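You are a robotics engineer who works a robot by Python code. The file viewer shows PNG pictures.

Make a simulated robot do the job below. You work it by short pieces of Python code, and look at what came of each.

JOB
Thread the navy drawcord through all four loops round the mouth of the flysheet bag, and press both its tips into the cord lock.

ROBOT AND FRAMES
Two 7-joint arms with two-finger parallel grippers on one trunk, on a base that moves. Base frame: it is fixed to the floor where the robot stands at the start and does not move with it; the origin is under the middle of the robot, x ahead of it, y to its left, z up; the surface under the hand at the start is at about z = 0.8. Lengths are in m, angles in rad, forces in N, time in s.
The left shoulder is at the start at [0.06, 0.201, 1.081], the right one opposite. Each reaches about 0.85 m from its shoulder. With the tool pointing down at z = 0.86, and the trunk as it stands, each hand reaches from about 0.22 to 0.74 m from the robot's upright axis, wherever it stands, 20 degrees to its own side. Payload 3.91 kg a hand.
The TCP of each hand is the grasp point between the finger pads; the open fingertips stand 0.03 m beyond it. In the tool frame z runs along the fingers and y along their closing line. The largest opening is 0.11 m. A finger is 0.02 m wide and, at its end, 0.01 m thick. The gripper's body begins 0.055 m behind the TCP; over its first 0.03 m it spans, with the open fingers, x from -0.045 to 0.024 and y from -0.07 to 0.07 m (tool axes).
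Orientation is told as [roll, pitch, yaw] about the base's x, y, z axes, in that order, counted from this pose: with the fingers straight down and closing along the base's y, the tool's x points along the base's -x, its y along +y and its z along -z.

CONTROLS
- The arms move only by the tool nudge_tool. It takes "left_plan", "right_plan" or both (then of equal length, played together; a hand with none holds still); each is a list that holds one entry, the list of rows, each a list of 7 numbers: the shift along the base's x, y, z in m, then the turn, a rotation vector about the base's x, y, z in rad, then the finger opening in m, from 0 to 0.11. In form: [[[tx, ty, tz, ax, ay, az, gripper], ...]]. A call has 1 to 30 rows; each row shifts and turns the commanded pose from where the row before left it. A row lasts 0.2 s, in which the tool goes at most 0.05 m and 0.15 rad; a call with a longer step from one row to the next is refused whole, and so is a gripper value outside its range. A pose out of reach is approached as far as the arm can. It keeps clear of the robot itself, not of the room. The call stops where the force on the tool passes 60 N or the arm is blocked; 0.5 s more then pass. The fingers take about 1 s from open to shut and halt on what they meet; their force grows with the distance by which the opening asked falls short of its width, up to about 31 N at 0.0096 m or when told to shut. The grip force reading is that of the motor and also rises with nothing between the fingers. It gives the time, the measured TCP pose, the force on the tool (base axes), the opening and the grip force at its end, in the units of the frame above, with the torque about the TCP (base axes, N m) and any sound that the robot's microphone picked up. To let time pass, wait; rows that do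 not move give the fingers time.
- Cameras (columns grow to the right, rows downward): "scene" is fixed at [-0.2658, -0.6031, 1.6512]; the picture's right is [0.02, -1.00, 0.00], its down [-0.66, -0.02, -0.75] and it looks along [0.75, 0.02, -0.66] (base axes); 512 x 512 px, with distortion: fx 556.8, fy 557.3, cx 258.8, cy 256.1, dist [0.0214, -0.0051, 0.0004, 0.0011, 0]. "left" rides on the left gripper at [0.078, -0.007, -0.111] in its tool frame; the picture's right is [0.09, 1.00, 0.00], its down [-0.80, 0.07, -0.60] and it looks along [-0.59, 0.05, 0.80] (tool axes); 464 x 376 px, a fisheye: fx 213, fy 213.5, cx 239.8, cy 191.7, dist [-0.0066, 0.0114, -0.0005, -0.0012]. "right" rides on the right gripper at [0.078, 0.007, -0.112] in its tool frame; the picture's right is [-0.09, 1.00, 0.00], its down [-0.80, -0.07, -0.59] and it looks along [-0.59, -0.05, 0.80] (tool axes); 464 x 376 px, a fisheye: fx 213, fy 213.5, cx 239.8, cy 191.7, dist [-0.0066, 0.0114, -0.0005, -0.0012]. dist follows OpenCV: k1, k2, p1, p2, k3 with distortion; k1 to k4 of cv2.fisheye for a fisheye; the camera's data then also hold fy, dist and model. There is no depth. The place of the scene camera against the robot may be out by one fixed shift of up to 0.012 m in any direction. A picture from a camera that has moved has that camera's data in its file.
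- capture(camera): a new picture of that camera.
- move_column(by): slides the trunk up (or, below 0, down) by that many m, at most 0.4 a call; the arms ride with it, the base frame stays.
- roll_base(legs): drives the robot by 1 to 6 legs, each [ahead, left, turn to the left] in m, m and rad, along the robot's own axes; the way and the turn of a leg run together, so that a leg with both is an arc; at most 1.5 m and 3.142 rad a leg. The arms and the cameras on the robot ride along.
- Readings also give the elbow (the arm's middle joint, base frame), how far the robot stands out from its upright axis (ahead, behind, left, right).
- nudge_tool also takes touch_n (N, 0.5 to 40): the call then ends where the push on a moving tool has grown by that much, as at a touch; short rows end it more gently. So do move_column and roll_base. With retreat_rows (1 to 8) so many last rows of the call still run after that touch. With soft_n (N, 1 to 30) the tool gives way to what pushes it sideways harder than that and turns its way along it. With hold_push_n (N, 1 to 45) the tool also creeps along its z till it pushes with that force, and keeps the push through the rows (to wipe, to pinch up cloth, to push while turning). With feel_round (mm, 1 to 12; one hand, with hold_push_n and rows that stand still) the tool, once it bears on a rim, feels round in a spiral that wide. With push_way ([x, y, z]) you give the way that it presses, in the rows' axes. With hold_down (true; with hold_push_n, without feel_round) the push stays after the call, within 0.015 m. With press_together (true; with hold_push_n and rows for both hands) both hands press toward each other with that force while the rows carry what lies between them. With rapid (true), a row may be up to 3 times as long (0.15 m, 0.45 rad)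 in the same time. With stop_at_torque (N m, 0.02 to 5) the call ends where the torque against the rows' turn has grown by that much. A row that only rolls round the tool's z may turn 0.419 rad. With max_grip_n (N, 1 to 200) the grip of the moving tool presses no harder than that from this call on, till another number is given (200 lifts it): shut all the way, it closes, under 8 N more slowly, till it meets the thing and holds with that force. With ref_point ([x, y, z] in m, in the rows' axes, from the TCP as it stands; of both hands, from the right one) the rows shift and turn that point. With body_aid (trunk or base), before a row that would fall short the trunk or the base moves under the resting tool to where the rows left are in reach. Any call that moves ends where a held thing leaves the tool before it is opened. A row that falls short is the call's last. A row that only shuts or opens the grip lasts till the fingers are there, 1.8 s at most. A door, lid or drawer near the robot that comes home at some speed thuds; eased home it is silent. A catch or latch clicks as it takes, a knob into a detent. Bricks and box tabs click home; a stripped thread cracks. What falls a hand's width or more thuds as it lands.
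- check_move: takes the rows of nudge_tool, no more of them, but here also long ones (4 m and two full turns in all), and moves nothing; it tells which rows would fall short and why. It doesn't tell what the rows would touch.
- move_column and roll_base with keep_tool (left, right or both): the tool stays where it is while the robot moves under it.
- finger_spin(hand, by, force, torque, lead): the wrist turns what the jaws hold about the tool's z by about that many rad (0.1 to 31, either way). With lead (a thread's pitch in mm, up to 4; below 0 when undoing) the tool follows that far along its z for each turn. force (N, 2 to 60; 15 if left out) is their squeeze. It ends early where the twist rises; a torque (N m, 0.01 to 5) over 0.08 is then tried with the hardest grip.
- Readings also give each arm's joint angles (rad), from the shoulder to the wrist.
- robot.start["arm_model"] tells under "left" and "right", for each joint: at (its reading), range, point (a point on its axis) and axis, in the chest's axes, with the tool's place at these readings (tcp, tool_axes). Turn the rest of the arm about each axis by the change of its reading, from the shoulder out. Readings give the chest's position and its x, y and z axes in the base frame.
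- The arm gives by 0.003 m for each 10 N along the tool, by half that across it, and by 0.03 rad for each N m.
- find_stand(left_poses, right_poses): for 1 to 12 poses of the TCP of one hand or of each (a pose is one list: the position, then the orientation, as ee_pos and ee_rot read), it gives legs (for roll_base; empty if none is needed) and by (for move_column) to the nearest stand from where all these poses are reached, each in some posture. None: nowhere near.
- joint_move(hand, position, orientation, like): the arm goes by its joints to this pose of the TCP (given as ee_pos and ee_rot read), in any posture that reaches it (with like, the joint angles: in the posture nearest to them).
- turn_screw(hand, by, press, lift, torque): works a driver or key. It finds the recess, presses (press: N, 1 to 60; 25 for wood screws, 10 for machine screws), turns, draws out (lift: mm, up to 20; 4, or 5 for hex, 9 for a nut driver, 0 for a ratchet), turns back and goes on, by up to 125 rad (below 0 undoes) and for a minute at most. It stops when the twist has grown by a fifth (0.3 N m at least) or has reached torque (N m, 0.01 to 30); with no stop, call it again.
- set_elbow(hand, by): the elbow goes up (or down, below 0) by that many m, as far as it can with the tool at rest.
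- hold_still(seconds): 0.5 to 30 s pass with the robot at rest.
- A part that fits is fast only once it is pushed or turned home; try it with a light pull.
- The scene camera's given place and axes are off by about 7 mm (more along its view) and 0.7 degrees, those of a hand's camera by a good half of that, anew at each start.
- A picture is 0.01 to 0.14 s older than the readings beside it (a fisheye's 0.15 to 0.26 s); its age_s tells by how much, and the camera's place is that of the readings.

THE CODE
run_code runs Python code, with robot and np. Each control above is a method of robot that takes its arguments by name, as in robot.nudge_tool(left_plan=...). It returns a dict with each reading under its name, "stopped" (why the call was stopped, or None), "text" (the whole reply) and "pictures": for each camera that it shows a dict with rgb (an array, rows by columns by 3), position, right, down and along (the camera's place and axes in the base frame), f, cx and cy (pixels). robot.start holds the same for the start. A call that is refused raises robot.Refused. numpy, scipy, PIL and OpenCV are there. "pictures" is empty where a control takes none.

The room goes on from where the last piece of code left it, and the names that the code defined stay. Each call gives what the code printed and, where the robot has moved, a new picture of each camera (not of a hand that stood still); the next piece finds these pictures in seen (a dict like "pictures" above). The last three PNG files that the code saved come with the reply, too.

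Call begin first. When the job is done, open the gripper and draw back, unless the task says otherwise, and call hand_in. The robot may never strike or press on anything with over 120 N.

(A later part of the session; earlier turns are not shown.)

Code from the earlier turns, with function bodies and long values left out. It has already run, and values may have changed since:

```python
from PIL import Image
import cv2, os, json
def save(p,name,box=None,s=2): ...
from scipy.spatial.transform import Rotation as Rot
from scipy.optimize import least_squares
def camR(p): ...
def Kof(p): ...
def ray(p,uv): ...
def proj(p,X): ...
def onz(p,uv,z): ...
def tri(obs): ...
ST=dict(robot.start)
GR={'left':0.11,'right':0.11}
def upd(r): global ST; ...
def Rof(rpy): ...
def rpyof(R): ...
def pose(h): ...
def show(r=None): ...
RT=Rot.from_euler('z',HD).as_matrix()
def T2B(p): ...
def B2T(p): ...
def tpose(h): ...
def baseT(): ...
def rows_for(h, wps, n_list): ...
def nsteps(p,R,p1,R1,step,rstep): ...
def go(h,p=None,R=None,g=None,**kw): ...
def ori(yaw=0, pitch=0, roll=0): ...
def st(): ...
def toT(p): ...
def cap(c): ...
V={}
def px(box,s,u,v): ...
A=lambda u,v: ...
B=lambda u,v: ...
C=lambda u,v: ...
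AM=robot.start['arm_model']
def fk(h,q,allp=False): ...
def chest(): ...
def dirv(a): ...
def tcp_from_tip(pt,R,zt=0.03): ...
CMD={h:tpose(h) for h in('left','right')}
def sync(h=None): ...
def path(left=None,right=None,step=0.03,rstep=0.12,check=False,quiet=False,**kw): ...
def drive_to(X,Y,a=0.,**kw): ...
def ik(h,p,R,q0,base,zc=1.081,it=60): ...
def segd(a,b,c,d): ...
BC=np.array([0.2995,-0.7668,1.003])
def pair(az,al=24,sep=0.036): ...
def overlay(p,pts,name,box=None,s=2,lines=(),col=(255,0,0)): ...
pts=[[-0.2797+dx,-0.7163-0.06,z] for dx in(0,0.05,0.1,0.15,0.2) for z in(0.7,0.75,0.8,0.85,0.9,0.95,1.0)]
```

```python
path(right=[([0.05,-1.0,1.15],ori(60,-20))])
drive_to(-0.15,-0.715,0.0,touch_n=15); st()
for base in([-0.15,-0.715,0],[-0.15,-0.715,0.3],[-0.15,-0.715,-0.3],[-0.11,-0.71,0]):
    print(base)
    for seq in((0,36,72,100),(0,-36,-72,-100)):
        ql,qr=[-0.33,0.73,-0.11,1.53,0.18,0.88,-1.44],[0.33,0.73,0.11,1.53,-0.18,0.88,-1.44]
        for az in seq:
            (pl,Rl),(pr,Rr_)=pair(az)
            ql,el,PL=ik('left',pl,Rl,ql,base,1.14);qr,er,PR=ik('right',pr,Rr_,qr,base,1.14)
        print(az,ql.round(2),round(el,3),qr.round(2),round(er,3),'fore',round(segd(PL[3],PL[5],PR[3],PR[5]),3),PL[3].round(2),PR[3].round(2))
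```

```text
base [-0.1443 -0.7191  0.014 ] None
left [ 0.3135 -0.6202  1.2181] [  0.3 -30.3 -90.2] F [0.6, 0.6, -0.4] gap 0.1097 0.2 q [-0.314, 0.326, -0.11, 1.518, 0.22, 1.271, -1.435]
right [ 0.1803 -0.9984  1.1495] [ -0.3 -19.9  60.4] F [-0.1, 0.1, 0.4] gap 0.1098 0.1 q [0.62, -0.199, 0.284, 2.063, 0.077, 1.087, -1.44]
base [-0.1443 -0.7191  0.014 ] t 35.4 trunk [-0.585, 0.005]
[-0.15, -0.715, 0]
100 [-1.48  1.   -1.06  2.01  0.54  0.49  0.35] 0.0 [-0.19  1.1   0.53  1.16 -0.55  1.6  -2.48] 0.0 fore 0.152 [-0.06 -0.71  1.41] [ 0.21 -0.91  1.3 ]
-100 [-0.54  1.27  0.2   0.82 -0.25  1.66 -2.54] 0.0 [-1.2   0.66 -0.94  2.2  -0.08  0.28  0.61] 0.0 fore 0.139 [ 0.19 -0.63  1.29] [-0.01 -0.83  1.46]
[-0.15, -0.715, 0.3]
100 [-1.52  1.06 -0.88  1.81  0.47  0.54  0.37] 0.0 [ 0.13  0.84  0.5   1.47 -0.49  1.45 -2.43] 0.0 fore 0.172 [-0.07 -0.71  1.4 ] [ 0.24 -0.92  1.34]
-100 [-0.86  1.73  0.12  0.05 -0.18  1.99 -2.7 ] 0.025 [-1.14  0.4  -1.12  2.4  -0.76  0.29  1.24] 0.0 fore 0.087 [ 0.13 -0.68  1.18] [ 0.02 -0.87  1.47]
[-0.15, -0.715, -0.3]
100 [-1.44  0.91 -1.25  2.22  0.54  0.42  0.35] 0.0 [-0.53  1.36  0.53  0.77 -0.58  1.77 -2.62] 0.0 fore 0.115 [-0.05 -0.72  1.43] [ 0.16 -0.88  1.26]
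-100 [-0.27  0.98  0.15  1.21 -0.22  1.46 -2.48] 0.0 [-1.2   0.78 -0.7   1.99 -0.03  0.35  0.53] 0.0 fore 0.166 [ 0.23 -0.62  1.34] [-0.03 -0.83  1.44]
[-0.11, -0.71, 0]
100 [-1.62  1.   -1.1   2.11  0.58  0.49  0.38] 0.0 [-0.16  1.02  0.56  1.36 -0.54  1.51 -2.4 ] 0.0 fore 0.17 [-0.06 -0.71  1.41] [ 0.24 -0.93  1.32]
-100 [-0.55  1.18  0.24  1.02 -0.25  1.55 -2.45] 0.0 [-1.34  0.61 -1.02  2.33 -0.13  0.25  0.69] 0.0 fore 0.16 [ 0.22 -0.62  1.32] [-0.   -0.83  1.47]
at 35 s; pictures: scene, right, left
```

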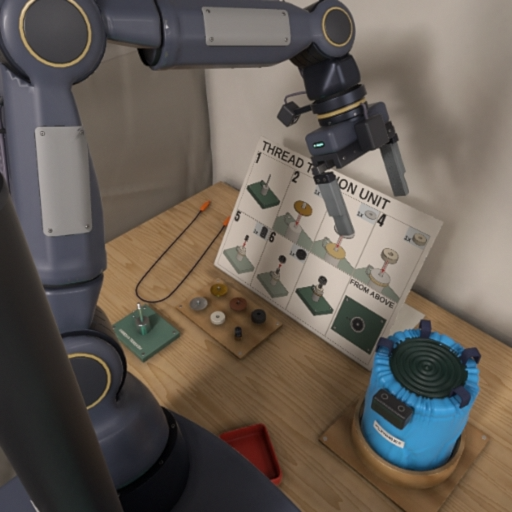

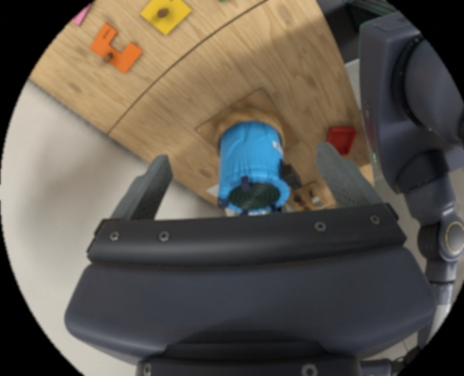

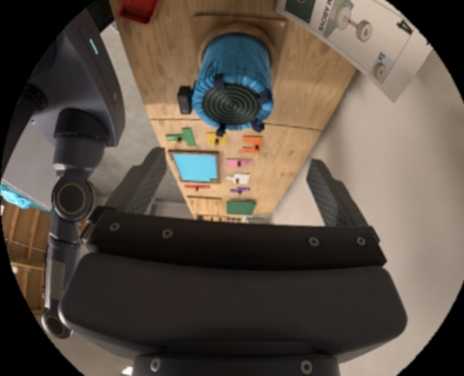

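```python
def shot(h):
    upd(robot.hold_still(seconds=0.5)); p=cap(h); p['hand']=h; p['tcp']=tpose(h) if h!='scene' else None; return p
CV=[]
path(right=[([0.12,-1.06,1.15],ori(40,-10))])
go('left',[0.30,-0.76,1.14],ori(-90,-25))
for yaw,pit,off in[(-90,-25,0.0),(-125,-10,0.02),(-160,-20,0.0),(-110,-45,0.0),(-55,-40,0.0),(-55,0,0.06),(-20,-25,0.0),(20,-40,0.01),(20,0,0.06)]:
    go('left',np.array([0.2995,-0.767,1.085])+off*dirv(yaw),ori(yaw,pit)); CV.append(shot('left'))
    print(yaw,pit,ST['left_joint angles'])
path(left=[([0.25,-0.70,1.16],ori(0,-10)),([0.15,-0.45,1.18],ori(-40,-10))])
go('right',[0.30,-0.775,1.14],ori(90,-25))
for yaw,pit,off in[(90,-25,0.0),(125,-10,0.02),(160,-20,0.0),(110,-45,0.0),(55,-40,0.0),(55,0,0.06),(20,-25,0.0),(-20,-40,0.01),(-20,0,0.06)]:
    go('right',np.array([0.2995,-0.767,1.085])+off*dirv(yaw),ori(yaw,pit)); CV.append(shot('right'))
    print(yaw,pit,ST['right_joint angles'])
st()
def sheet(ims,cols,name):
    w,h=ims[0].size; W=Image.new('RGB',(w*cols,h*((len(ims)+cols-1)//cols)))
    for i,im in enumerate(ims): W.paste(im,((i%cols)*w,(i//cols)*h))
    W.save(name)
sheet([overlay(p,[],None,(60,0,400,230),1.5) for p in CV[:9]],3,'a.png')
sheet([overlay(p,[],None,(60,0,400,230),1.5) for p in CV[9:]],3,'b.png')
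```

```text
-90 -25 [-0.517, 0.635, -0.033, 1.669, 0.141, 0.806, -1.189]
-125 -10 [-0.625, 0.764, -0.007, 1.461, -0.113, 1.124, -1.496]
-160 -20 [-0.433, 0.878, 0.178, 1.276, -0.143, 1.401, -2.117]
-110 -45 [-0.176, 0.738, 0.211, 1.578, 0.384, 0.99, -1.782]
-55 -40 [-0.656, 0.522, -0.176, 1.983, 0.524, 0.225, -1.002]
ERR left [0.0033 0.     0.0003] 0.004533876320296642
-55 0 [-1.002, 1.014, -0.606, 1.203, 0.23, 1.239, -0.476]
-20 -25 [-1.333, 0.792, -0.876, 1.824, 0.354, 0.546, -0.019]
20 -40 [-1.602, 1.152, -1.133, 1.775, 0.192, 0.592, 0.948]
20 0 [-0.986, 0.988, -0.798, 1.29, 0.346, 1.22, 0.607]
ERR right [-0.0028 -0.0013 -0.0001] 0.0065389318905896
ERR right [-0.0033 -0.0013 -0.0016] 0.004068128449404655
90 -25 [0.23, 0.559, 0.653, 1.777, -0.316, 0.894, -1.021]
125 -10 [0.047, 0.665, 0.668, 1.658, -0.557, 1.199, -1.33]
160 -20 [0.133, 0.833, 0.784, 1.461, -0.552, 1.492, -1.977]
110 -45 [0.469, 0.763, 0.833, 1.651, -0.101, 1.082, -1.567]
55 -40 [0.148, 0.363, 0.442, 2.096, -0.059, 0.281, -0.733]
55 0 [-0.468, 0.723, 0.068, 1.463, -0.382, 1.164, -0.236]
20 -25 [-0.644, 0.396, -0.208, 2.011, -0.564, 0.515, 0.517]
-20 -40 [-1.251, 0.661, -0.749, 2.035, -0.908, 0.531, 1.693]
-20 0 [-0.527, 0.67, -0.253, 1.485, -0.192, 1.117, 0.771]
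left [ 0.1531 -0.4491  1.1797] [  0.2 -10.1 -39.9] F [-0.3, 0.5, 0.1] gap 0.1097 0.0 q [-1.386, -0.597, -0.86, 2.08, -0.714, 1.525, -0.052]
right [ 0.3573 -0.7883  1.0838] [  0.3  -0.1 -19.9] F [0.2, 0.3, -0.1] gap 0.1098 0.0 q [-0.527, 0.67, -0.253, 1.485, -0.192, 1.117, 0.771]
base [-0.1446 -0.7192  0.014 ] t 87.8 trunk [-0.585, 0.005]
at 88 s; pictures: scene, right, left, a.png, b.png
```

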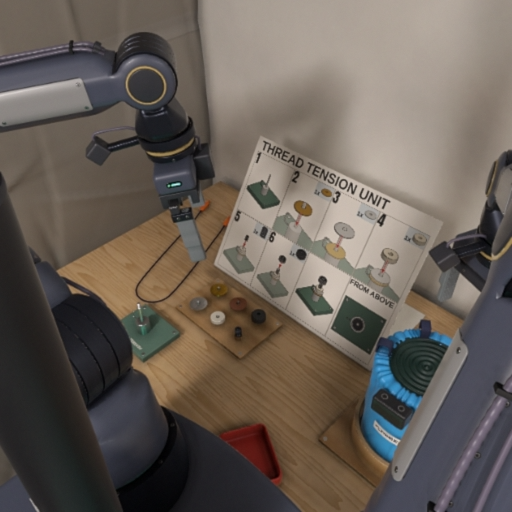

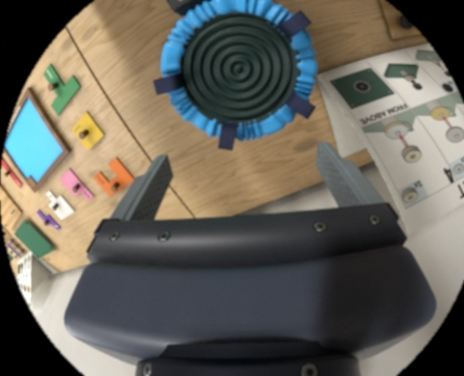

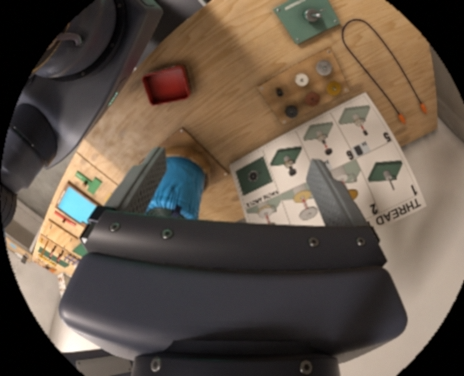

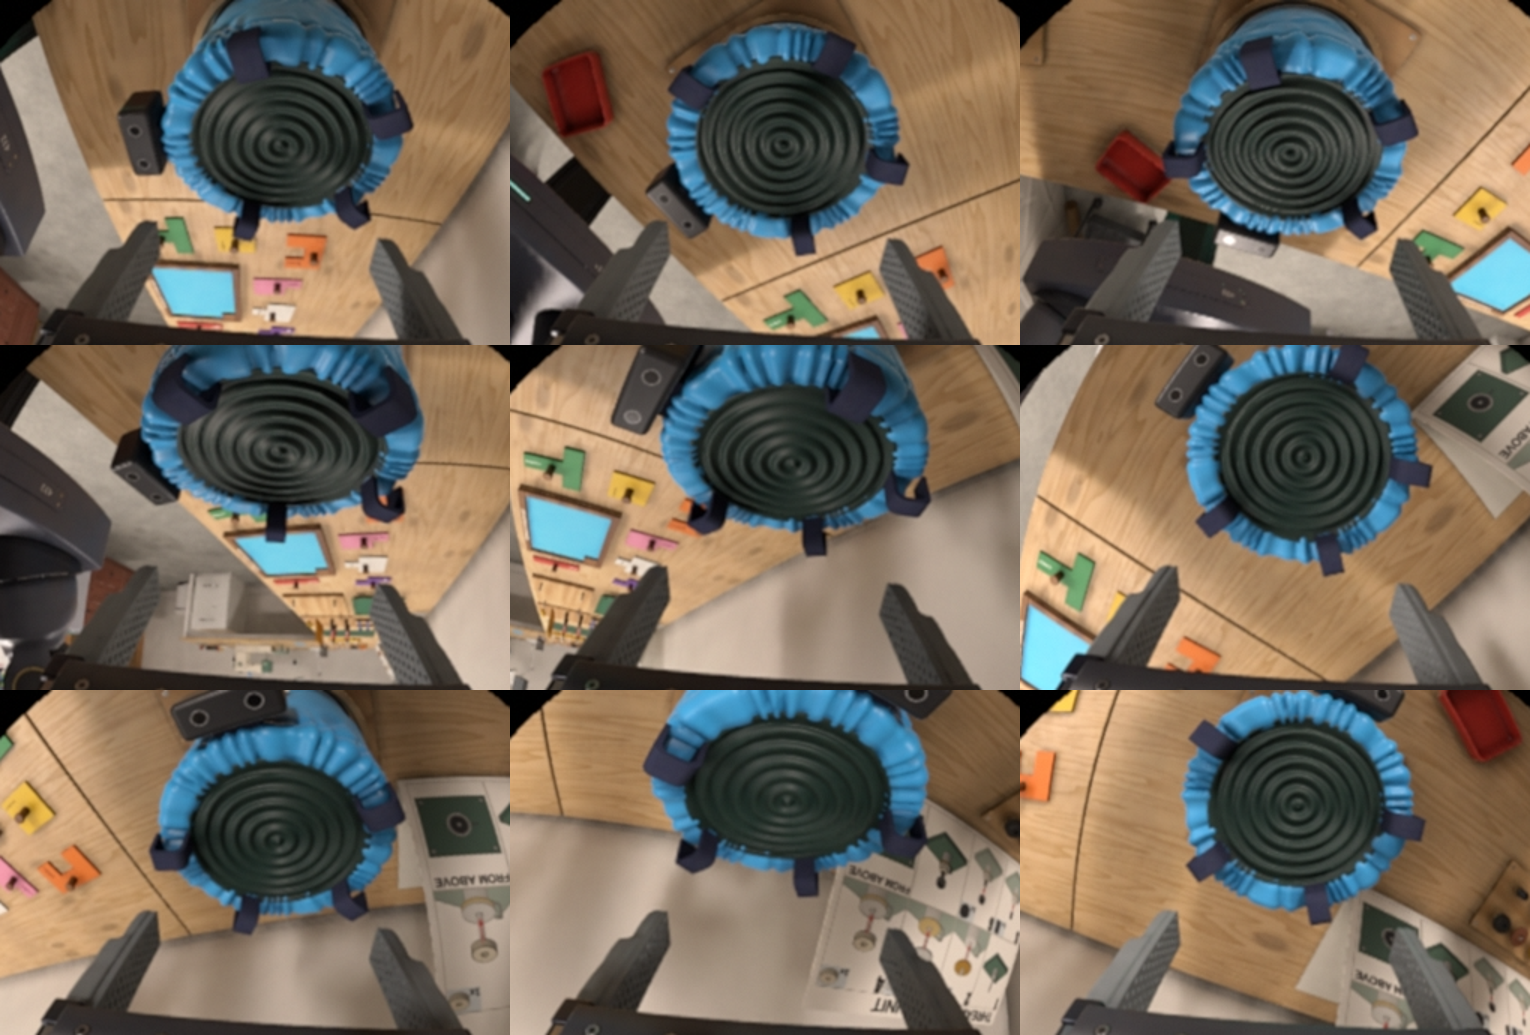

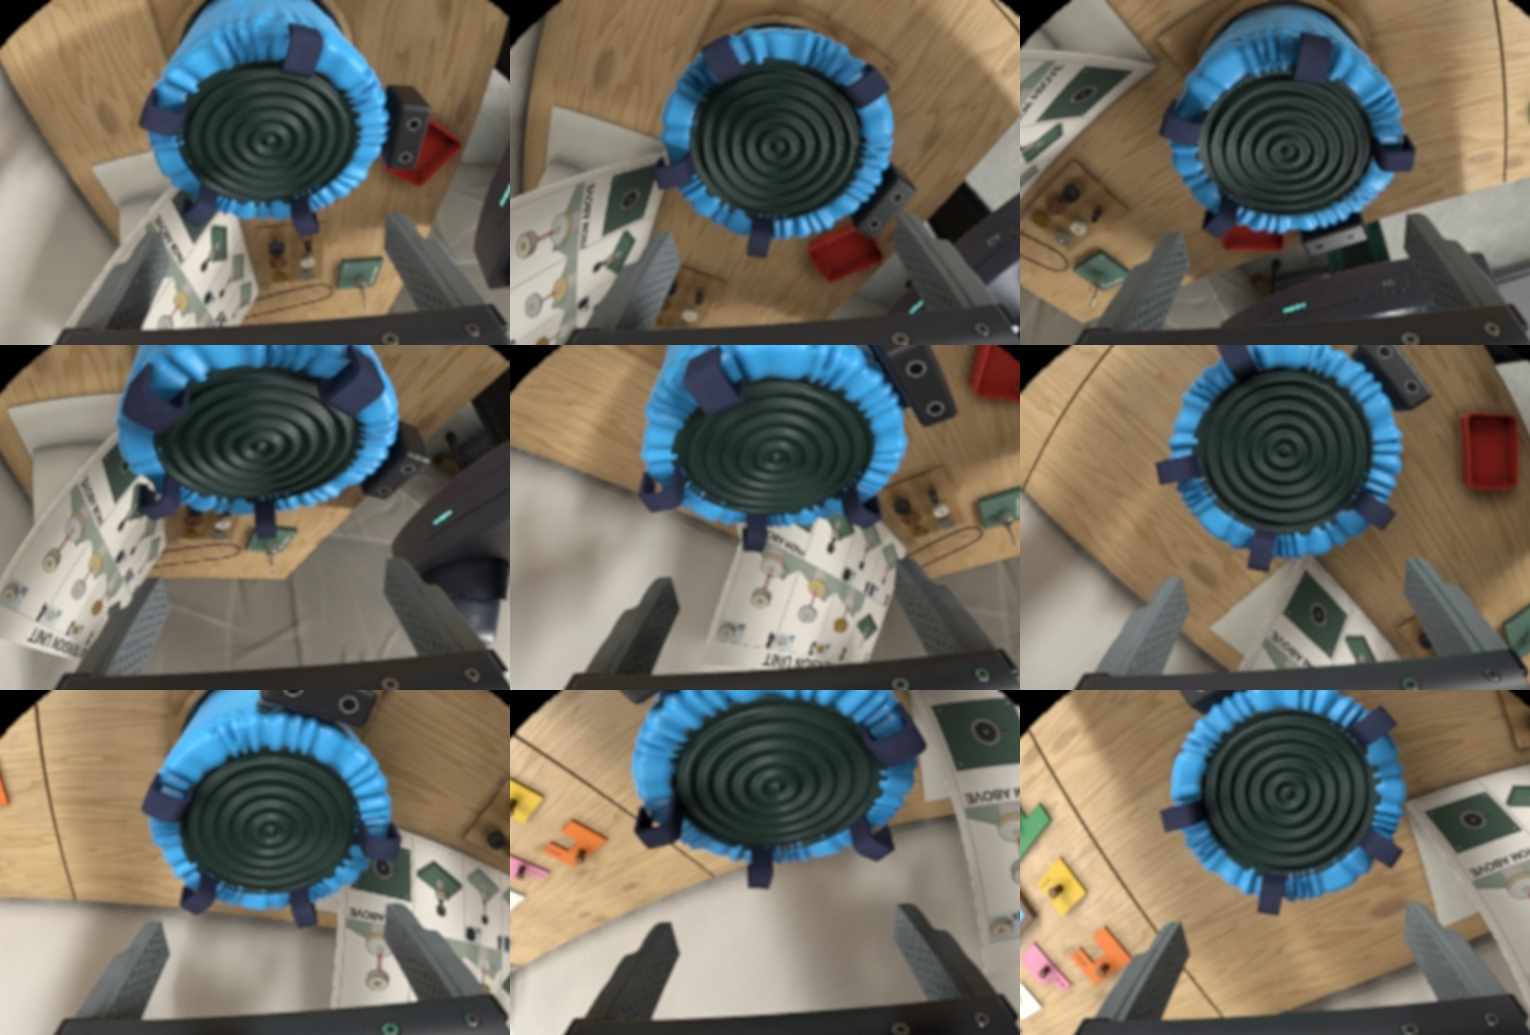

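```python
def gmask(h):
    m=np.zeros((376,464),np.uint8); cv2.circle(m,(240,192),228,255,-1)
    if h=='left':
        cv2.fillPoly(m,[np.array([(0,376),(40,300),(75,235),(92,203),(150,142),(170,143),(171,175),(152,212),(322,220),(302,180),(306,154),(325,155),(372,220),(390,240),(420,320),(464,376)])],0)
    else:
        cv2.fillPoly(m,[np.array([(0,376),(50,310),(82,250),(100,215),(152,150),(170,150),(178,178),(160,215),(330,202),(311,165),(314,137),(332,138),(385,198),(404,205),(445,300),(464,376)])],0)
    return m
def ortho(p,z,x0,x1,y0,y1,res):
    xs=np.arange(x0,x1,res);ys=np.arange(y0,y1,res);XX,YY=np.meshgrid(xs,ys,indexing='ij')
    uv=proj(p,np.c_[XX.ravel(),YY.ravel(),np.full(XX.size,z)]).reshape(*XX.shape,2).astype(np.float32)
    im=cv2.remap(np.asarray(p['rgb']).astype(np.uint8),uv[...,0],uv[...,1],cv2.INTER_CUBIC)
    m=cv2.remap(gmask(p['hand']),uv[...,0],uv[...,1],cv2.INTER_NEAREST) if p.get('hand','scene')!='scene' else np.full(XX.shape,255,np.uint8)
    return im,m,uv
def match_plane(views,z,x0,x1,y0,y1,res,hw=12,sr=10,thr=0.88,nf=60,md=12,region=None):
    O=[ortho(p,z,x0,x1,y0,y1,res) for p in views]
    G=[cv2.cvtColor(o[0],cv2.COLOR_RGB2GRAY).astype(np.float32) for o in O]
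    M=[cv2.erode(o[1],np.ones((2*hw+3,2*hw+3),np.uint8),borderValue=0) for o in O]
    tracks=[]
    for i in range(len(views)):
        mk=M[i].copy(); mk[:hw+sr+1]=0;mk[-hw-sr-1:]=0;mk[:,:hw+sr+1]=0;mk[:,-hw-sr-1:]=0
        if region is not None: mk[~region]=0
        c=cv2.goodFeaturesToTrack(cv2.GaussianBlur(G[i],(0,0),1.5),nf,0.02,md,mask=mk,blockSize=9)
        if c is None: continue
        for u,v in c[:,0].astype(int):
            t=G[i][v-hw:v+hw+1,u-hw:u+hw+1]; tr=[(i,O[i][2][v,u].astype(float))]
            for j in range(len(views)):
                if j==i or not M[j][v,u]: continue
                s=cv2.matchTemplate(G[j][v-hw-sr:v+hw+sr+1,u-hw-sr:u+hw+sr+1],t,cv2.TM_CCOEFF_NORMED)
                a,b=np.unravel_index(s.argmax(),s.shape)
                if s[a,b]<thr or min(a,b)==0 or max(a,b)==2*sr: continue
                n=s[a-1:a+2,b-1:b+2]; g=np.array([n[2,1]-n[0,1],n[1,2]-n[1,0]])/2
                H=np.array([[n[2,1]+n[0,1]-2*n[1,1],(n[2,2]+n[0,0]-n[0,2]-n[2,0])/4],[0,n[1,2]+n[1,0]-2*n[1,1]]]);H[1,0]=H[0,1]
                ev=np.linalg.eigvalsh(-H)
                if ev[0]<0.004 or ev[0]/ev[1]<0.12: continue
                d=-np.linalg.solve(H,g)
                if np.abs(d).max()>1: continue
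                tr.append((j,proj(views[j],[x0+(v+a-sr+d[0])*res,y0+(u+b-sr+d[1])*res,z])))
            if len(tr)>=3: tracks.append((np.array([x0+v*res,y0+u*res,z]),tr))
    return tracks
for k in('a','b','c','l90','l90b'): V[k]['hand']='left'
for k in('r90','r90b','self'): V[k]['hand']='right'
t1=match_plane(CV,0.804,0.0,0.6,-1.5,-0.2,0.0016,thr=0.9,nf=60)
t2=match_plane(CV,0.993,0.17,0.41,-0.88,-0.65,0.0006,hw=14,sr=14,thr=0.85,nf=60)
print(len(t1),sum(len(t[1]) for t in t1),len(t2),sum(len(t[1]) for t in t2))
sheet([Image.fromarray(ortho(p,0.993,0.19,0.39,-0.86,-0.67,0.0007)[0]) for p in CV],6,'a.png')
```

```text
331 1550 766 7432
at 88 s; pictures: a.png
```

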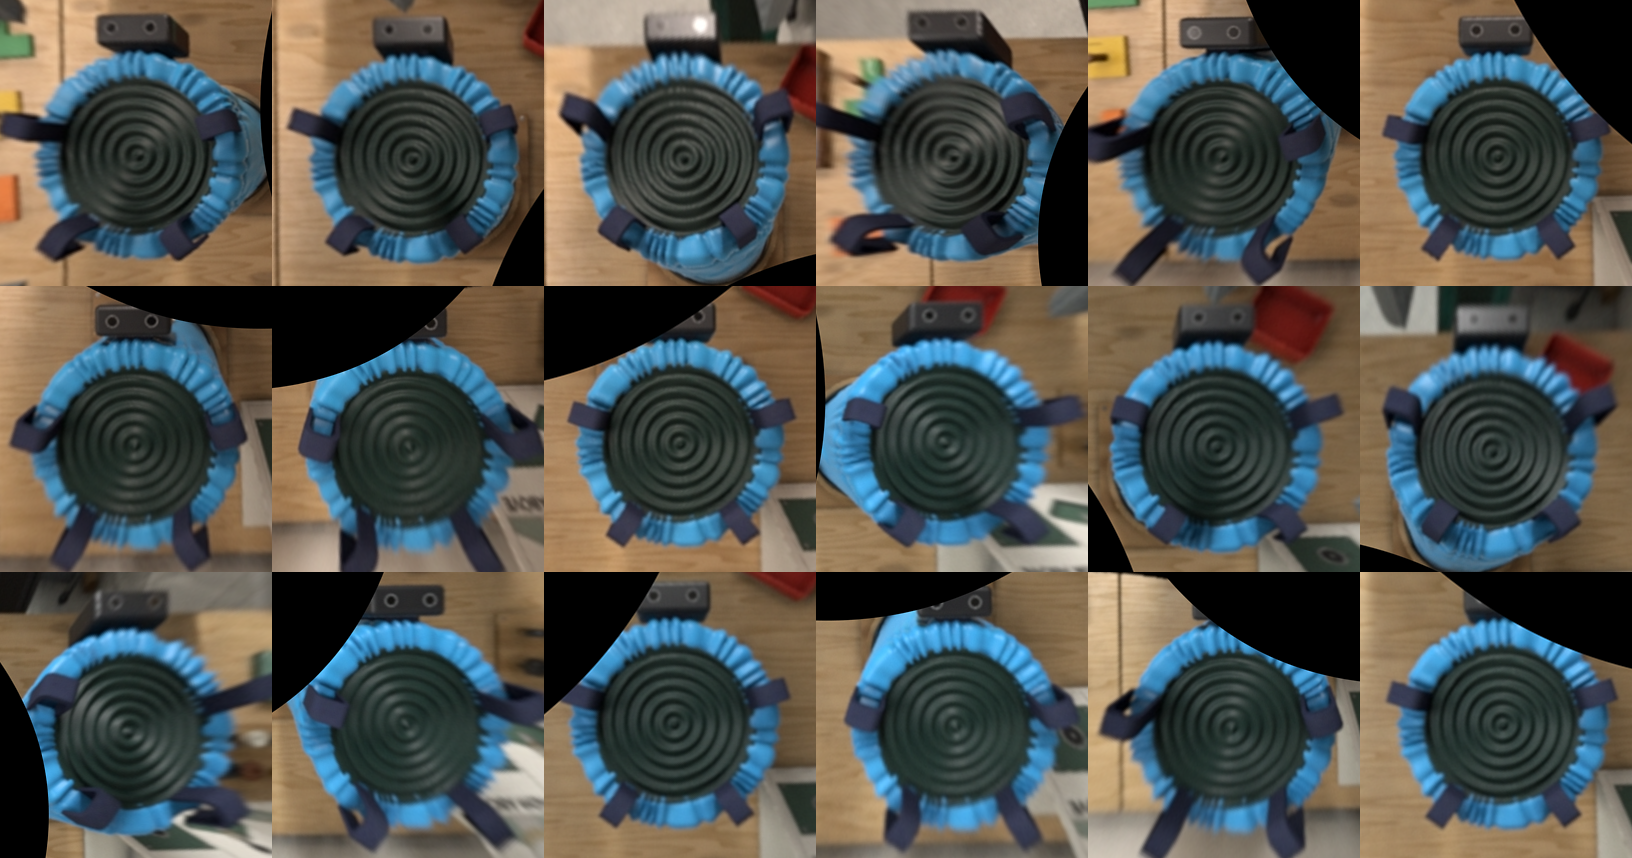

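```python
def good2(t):
    X=t[0]; d=X[:2]-np.array([0.2995,-0.767]); r=np.hypot(*d); az=np.degrees(np.arctan2(d[1],d[0]))
    if X[0]<0.222 and abs(d[1])<0.02 and X[0]>0.205: return True
    if r>0.064: return False
    if r>0.036 and min(abs(az-a) for a in(106,36,-35,-106))<26: return False
    return True
tracks=t1+[t for t in t2 if good2(t)]
ti=np.array([k for k,t in enumerate(tracks) for o in t[1]]); vi=np.array([o[0] for t in tracks for o in t[1]])
dc=np.array([ray(CV[o[0]],o[1])@camR(CV[o[0]]) for t in tracks for o in t[1]])
Rv=np.array([camR(p) for p in CV]);Pv=np.array([p['position'] for p in CV]);hv=np.array([p['hand']=='right' for p in CV]).astype(int)
def solveX(x,w):
    m=x[:12].reshape(2,6)[hv]+x[12:].reshape(-1,6)
    R=Rv@Rot.from_rotvec(m[:,3:]).as_matrix();Pp=Pv+np.einsum('nij,nj->ni',Rv,m[:,:3])
    d=np.einsum('nij,nj->ni',R[vi],dc);o=Pp[vi]
    M=(np.eye(3)-d[:,:,None]*d[:,None,:])*w[:,None,None]
    A_=np.zeros((len(tracks),3,3));b=np.zeros((len(tracks),3));np.add.at(A_,ti,M);np.add.at(b,ti,np.einsum('nij,nj->ni',M,o))
    X0=np.array([t[0] for t in tracks]);A_+=1e-4*np.eye(3);b+=1e-4*X0
    X=np.linalg.solve(A_,b[...,None])[...,0]
    v=X[ti]-o;v/=np.linalg.norm(v,axis=1)[:,None]
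    return X,np.cross(v,d)*213
x=np.zeros(12+6*len(CV));w=np.ones(len(ti))
for it in range(6):
    f=lambda x:np.r_[(solveX(x,w)[1]*np.sqrt(w)[:,None]).ravel()/4,(x[12:].reshape(-1,6)/np.array([.0003]*3+[.001]*3)).ravel(),(x[:12].reshape(2,6)/np.array([.004]*3+[.007]*3)).ravel()]
    s=least_squares(f,x,x_scale=1e-3,max_nfev=6);x=s.x
    X,e=solveX(x,w);en=np.linalg.norm(e,axis=1);w=1/(1+(en/0.4)**2)
    print(np.median(en),(x[:12].reshape(2,6)*1000).round(1))
cov=np.linalg.inv(s.jac.T@s.jac);print(np.sqrt(np.diag(cov))[:12]*1000)
print((x[12:].reshape(-1,6)*1000).std(0))
print('table z',np.percentile(X[:len(t1),2],[10,25,50,75]),'top z',np.percentile(X[len(t1):,2],[10,25,50,75,90]))
CAL={'left':x[:6].copy(),'right':x[6:12].copy()};PV=x[12:].reshape(-1,6).copy()
```

```text
0.4014335697302586 [[ 1.2  2.3 -0.9 -3.2  0.8  1.5]
 [-2.2  5.6  3.  -0.7  2.4  1.9]]
0.45005445405196703 [[ 1.2  2.4 -1.4 -3.6  0.7  1.4]
 [-2.1  5.9  2.5 -0.6  1.6  1.9]]
0.45855252214689096 [[ 1.2  2.4 -1.7 -4.   0.6  1.6]
 [-1.9  6.   2.3 -0.7  1.   1.6]]
0.449462714512596 [[ 1.2  2.4 -1.9 -4.2  0.6  1.6]
 [-1.8  6.   2.2 -0.5  0.7  1.5]]
0.45196523273811845 [[ 1.2  2.4 -1.9 -4.2  0.5  1.7]
 [-1.7  6.   2.2 -0.6  0.5  1.5]]
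0.4448788534669169 [[ 1.2  2.4 -1.9 -4.   0.5  1.7]
 [-1.7  6.   2.2 -0.3  0.4  1.6]]
[0.5582 1.2046 1.7722 3.1867 3.2533 2.3628 0.5762 1.2745 1.7236 3.765
 3.1567 2.6148]
[0.0934 0.0669 0.0415 0.1756 0.2115 0.103 ]
table z [0.8028 0.807  0.8222 0.9874] top z [0.9968 0.9975 0.9978 0.998  0.9981]
at 88 s; pictures: none, as the robot has not moved
```

```python
def fix(p,extra=None):
    if p.get('fixed') or p['hand']=='scene': return p
    q=dict(p);m=CAL[p['hand']]+(0 if extra is None else extra);R=camR(p)
    q['position']=np.array(p['position'])+R@m[:3];R2=R@Rot.from_rotvec(m[3:]).as_matrix()
    q['right'],q['down'],q['along']=R2.T;q['fixed']=True;return q
def finger_lines(tp,gap):
    p,R=tp;L=[]
    for s in(-1,1):
        y=s*gap/2
        L.append(np.array([[.01,y,-0.01],[.01,y,.03],[-.01,y,.03],[-.01,y,-0.01]])@R.T+p)
        L.append(np.array([[.01,y,.03],[.01,y+s*.01,.03],[.01,y+s*.01,.02]])@R.T+p)
    return L
for h,i in(('left',7),('right',16)):
    p=CV[i];q=fix(p);tp=p['tcp']
    print(h,(p['position']-tp[0])@tp[1],(q['position']-tp[0])@tp[1])
ims=[]
for i in(7,16):
    for q in(CV[i],fix(CV[i])):
        ims+=[overlay(q,[],None,(130,130,190,200),7,finger_lines(q['tcp'],0.1098)),overlay(q,[],None,(295,130,355,200),7,finger_lines(q['tcp'],0.1098))]
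sheet(ims,4,'a.png')
```

```text
left [ 0.077  -0.0048 -0.1118] [ 0.0764 -0.0035 -0.1148]
right [ 0.0771  0.0081 -0.1122] [ 0.0712  0.0059 -0.114 ]
at 88 s; pictures: a.png
```

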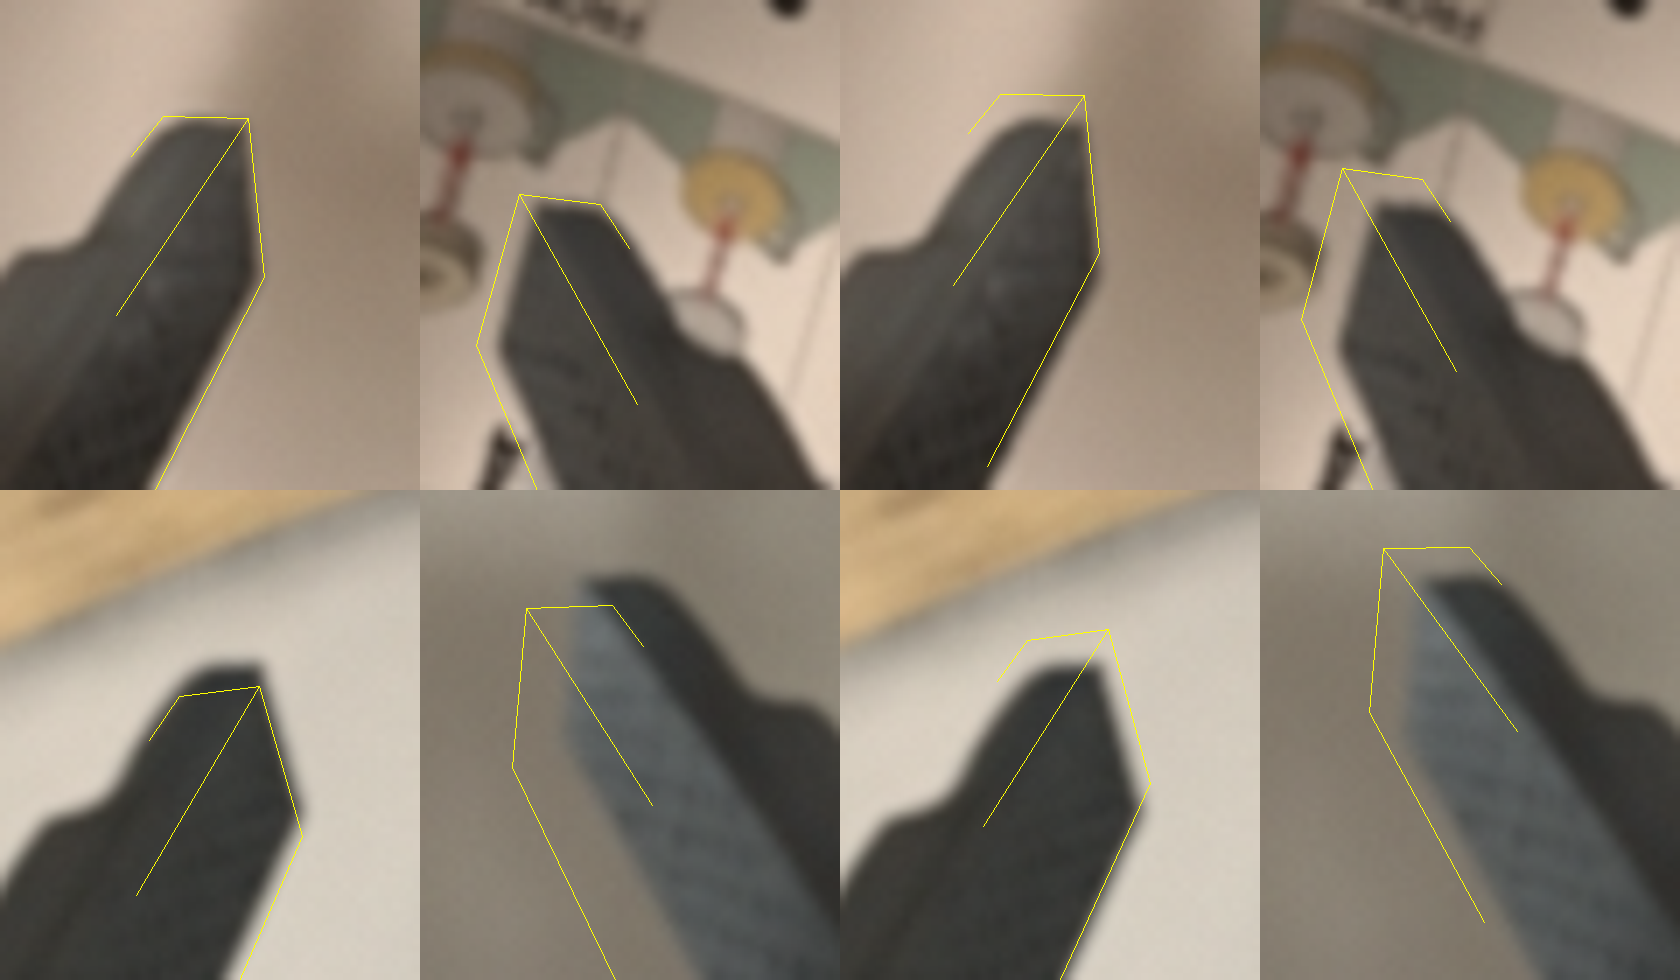

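```python
FC=[]
for i,obs in((7,[((130,130),243,121,.01,-1),((130,130),258,270,-.01,-1),((295,130),119,206,.01,1),((295,130),80,348,-.01,1)]),(16,[((130,130),262,173,.01,-1),((130,130),304,315,-.01,-1),((295,130),161,90,.01,1),((295,130),141,245,-.01,1)])):
    for b,u,v,xx,s_ in obs:
        p,R=CV[i]['tcp'];FC.append((i,np.array(px(b,7,u,v)),p+R@np.array([xx,s_*0.0549,0.03])))
def fres(x):
    global CAL
    CAL={'left':x[:6],'right':x[6:12]}
    return np.concatenate([proj(fix(CV[i]),X)-uv for i,uv,X in FC])
for it in range(4):
    f=lambda x:np.r_[(solveX(x,w)[1]*np.sqrt(w)[:,None]).ravel()/4,fres(x)/0.7,(x[12:].reshape(-1,6)/np.array([.0003]*3+[.001]*3)).ravel(),(x[:12].reshape(2,6)/np.array([.004]*3+[.007]*3)).ravel()]
    s=least_squares(f,x,x_scale=1e-3,max_nfev=6);x=s.x
    X,e=solveX(x,w);en=np.linalg.norm(e,axis=1);w=1/(1+(en/0.4)**2)
print(np.median(en),(x[:12].reshape(2,6)*1000).round(1),fres(x).round(1))
print('table z',np.percentile(X[:len(t1),2],[10,25,50,75]),'top z',np.percentile(X[len(t1):,2],[10,25,50,75,90]))
CAL={'left':x[:6].copy(),'right':x[6:12].copy()};PV=x[12:].reshape(-1,6).copy()
CF=[fix(p,PV[i]) for i,p in enumerate(CV)]
# mean ortho views at several heights
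def meanortho(z,idx,res=0.0003):
    O=[ortho(CF[i],z,0.195,0.385,-0.855,-0.68,res) for i in idx]
    a=np.array([o[0] for o in O],float);m=np.array([o[1]>0 for o in O])[...,None]
    return ((a*m).sum(0)/np.maximum(m.sum(0),1)).astype(np.uint8)
idx=[0,1,2,5,6,8,9,10,11,14,15,17]
sheet([Image.fromarray(meanortho(z,idx)) for z in(0.993,0.997,1.001,1.010,1.013,1.016)],3,'a.png')
```

```text
0.9386164170581643 [[-0.5 -1.4  4.1 -4.6  1.3  5.1]
 [-2.8  1.6  7.8 -3.4  0.3  5.1]] [-1.  -0.2 -0.7  1.8 -0.9 -1.9 -1.5 -0.1 -0.5 -0.9  0.   1.5 -1.3 -1.2
 -0.7  0.6]
table z [0.8092 0.8127 0.8295 1.0011] top z [0.9957 0.9965 0.9967 0.997  0.9974]
at 88 s; pictures: a.png
```

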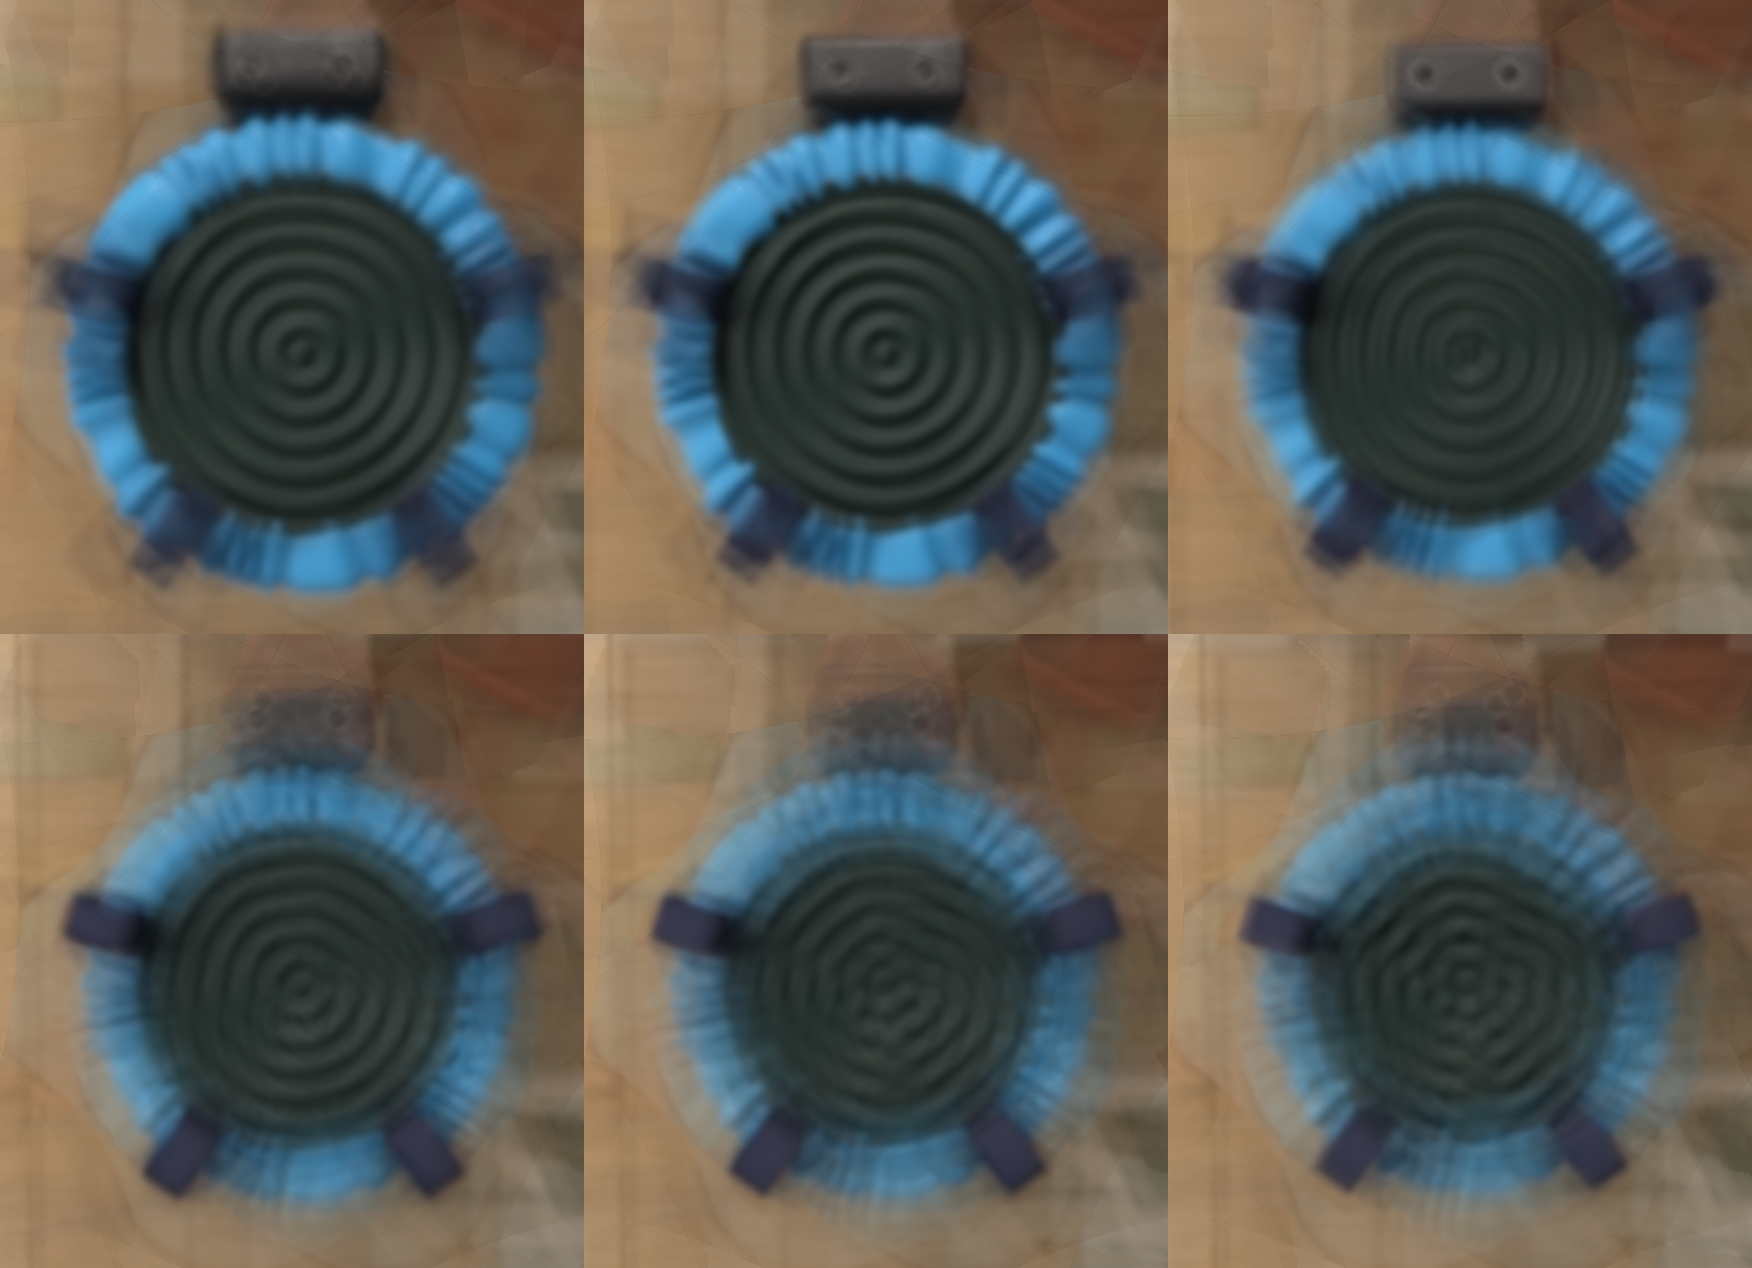

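```python
FC2=[]
for i,obs in((7,[((130,130),243,121,1,-1),((130,130),258,270,-1,-1),((295,130),119,206,1,1),((295,130),80,348,-1,1)]),(16,[((130,130),262,173,1,-1),((130,130),304,315,-1,-1),((295,130),161,90,1,1),((295,130),141,245,-1,1)])):
    for b,u,v,xx,s_ in obs: FC2.append((i,np.array(px(b,7,u,v)),xx,s_))
def fres(x,fp):
    global CAL
    CAL={'left':x[:6],'right':x[6:12]}
    return np.concatenate([proj(fix(CV[i]),CV[i]['tcp'][0]+CV[i]['tcp'][1]@np.array([xx*fp[0],s_*fp[1],fp[2]]))-uv for i,uv,xx,s_ in FC2])
y=np.r_[np.zeros(12+6*len(CV)),.01,.056,.03];w=np.ones(len(ti))
for it in range(7):
    f=lambda y:np.r_[(solveX(y[:-3],w)[1]*np.sqrt(w)[:,None]).ravel()/2,fres(y,y[-3:])/0.7,(y[12:-3].reshape(-1,6)/np.array([.0003]*3+[.001]*3)).ravel(),(y[:12].reshape(2,6)/np.array([.004]*3+[.007]*3)).ravel()]
    s=least_squares(f,y,x_scale=1e-3,max_nfev=6);y=s.x;x=y[:-3]
    X,e=solveX(x,w);en=np.linalg.norm(e,axis=1);w=1/(1+(en/0.5)**2)
print(np.median(en),(x[:12].reshape(2,6)*1000).round(1),fres(y,y[-3:]).round(1),y[-3:])
print('table z',np.percentile(X[:len(t1),2],[5,10,25,50,75]),'top z',np.percentile(X[len(t1):,2],[10,25,50,75,90]))
CAL={'left':x[:6].copy(),'right':x[6:12].copy()};PV=x[12:].reshape(-1,6).copy()
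CF=[fix(p,PV[i]) for i,p in enumerate(CV)]
sheet([Image.fromarray(meanortho(z,idx)) for z in(0.995,0.998,1.002,1.012,1.015,1.018)],3,'a.png')
go('right',[0.2995,-0.767,1.05],ori(0),0.0)
go('right',[0.2995,-0.767,1.036],ori(0),0.0)
r=go('right',[0.2995,-0.767,1.018],step=0.001,touch_n=2.5,quiet=True);print(r['text']);st()
```

```text
0.3038776269194259 [[ 1.1  3.4 -2.2 -1.5 -2.9  4.4]
 [-2.1  6.4  2.   0.1 -1.   4.8]] [-2.2  0.8 -1.9  0.8 -2.  -1.  -2.  -1.  -1.1  0.2 -1.1  0.6 -1.5 -0.2
 -0.7 -0.4] [0.0092 0.0553 0.0229]
table z [0.8002 0.8013 0.8051 0.8252 1.0064] top z [0.9974 0.9981 0.9985 0.9986 0.9988]
STOPPED stopped in row 12 (right hand): the force on the tool changed by as much as was asked; the commanded pose now lies on the row's line, as far along as the tool got []
time_s: 92.5
left_ee_pos: [0.3475, -0.4943, 1.1798]
left_ee_rot: [0.004, -0.177, -1.454]
left_wrist_force: [-0.3, -0.4, 0.5]
left_moment: [0.01, 0.0, 0.0]
left_finger_gap: 0.1097
left_grasp_force: 0.0
left_joint angles: [-1.386, -0.597, -0.86, 2.079, -0.714, 1.525, -0.054]
left_elbow: [0.2874, -0.1526, 1.3384]
right_ee_pos: [0.2364, -0.8269, 1.0282]
right_ee_rot: [-0.002, -0.002, -0.755]
right_wrist_force: [1.0, 0.7, 1.0]
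right_moment: [0.0, -0.03, -0.04]
right_finger_gap: 0.0
right_grasp_force: 24.3
right_joint angles: [-0.545, 0.668, -0.18, 1.738, -0.274, 0.897, 0.592]
right_elbow: [-0.0033, -0.7858, 1.4311]
right joints allow a turn about the tool's z of: [3.491, -4.189]
trunk travel left (down, up): [-0.586, 0.004]
robot x, y, heading: [-0.0544, -0.4859, -0.744]
stands out: [0.501, 0.287, 0.556, 0.296]
chest position: [-0.0498, -0.4835, 1.142]
chest axes: [[0.7337, -0.6795, -0.0013], [0.6795, 0.7337, -0.0009], [0.0016, -0.0002, 1.0]]
stopped in row 12 (right hand): the force on the tool changed by as much as was asked; the commanded pose now lies on the row's line, as far along as the tool got
left [ 0.1531 -0.449   1.1798] [  0.2 -10.1 -39.9] F [-0.3, -0.4, 0.5] gap 0.1097 0.0 q [-1.386, -0.597, -0.86, 2.079, -0.714, 1.525, -0.054]
right [ 0.301  -0.7669  1.0282] [-0.1 -0.1  0.2] F [1.0, 0.7, 1.0] gap 0.0 24.3 q [-0.545, 0.668, -0.18, 1.738, -0.274, 0.897, 0.592]
base [-0.1446 -0.7192  0.014 ] t 92.5 trunk [-0.586, 0.004]
at 93 s; pictures: scene, right, a.png
```

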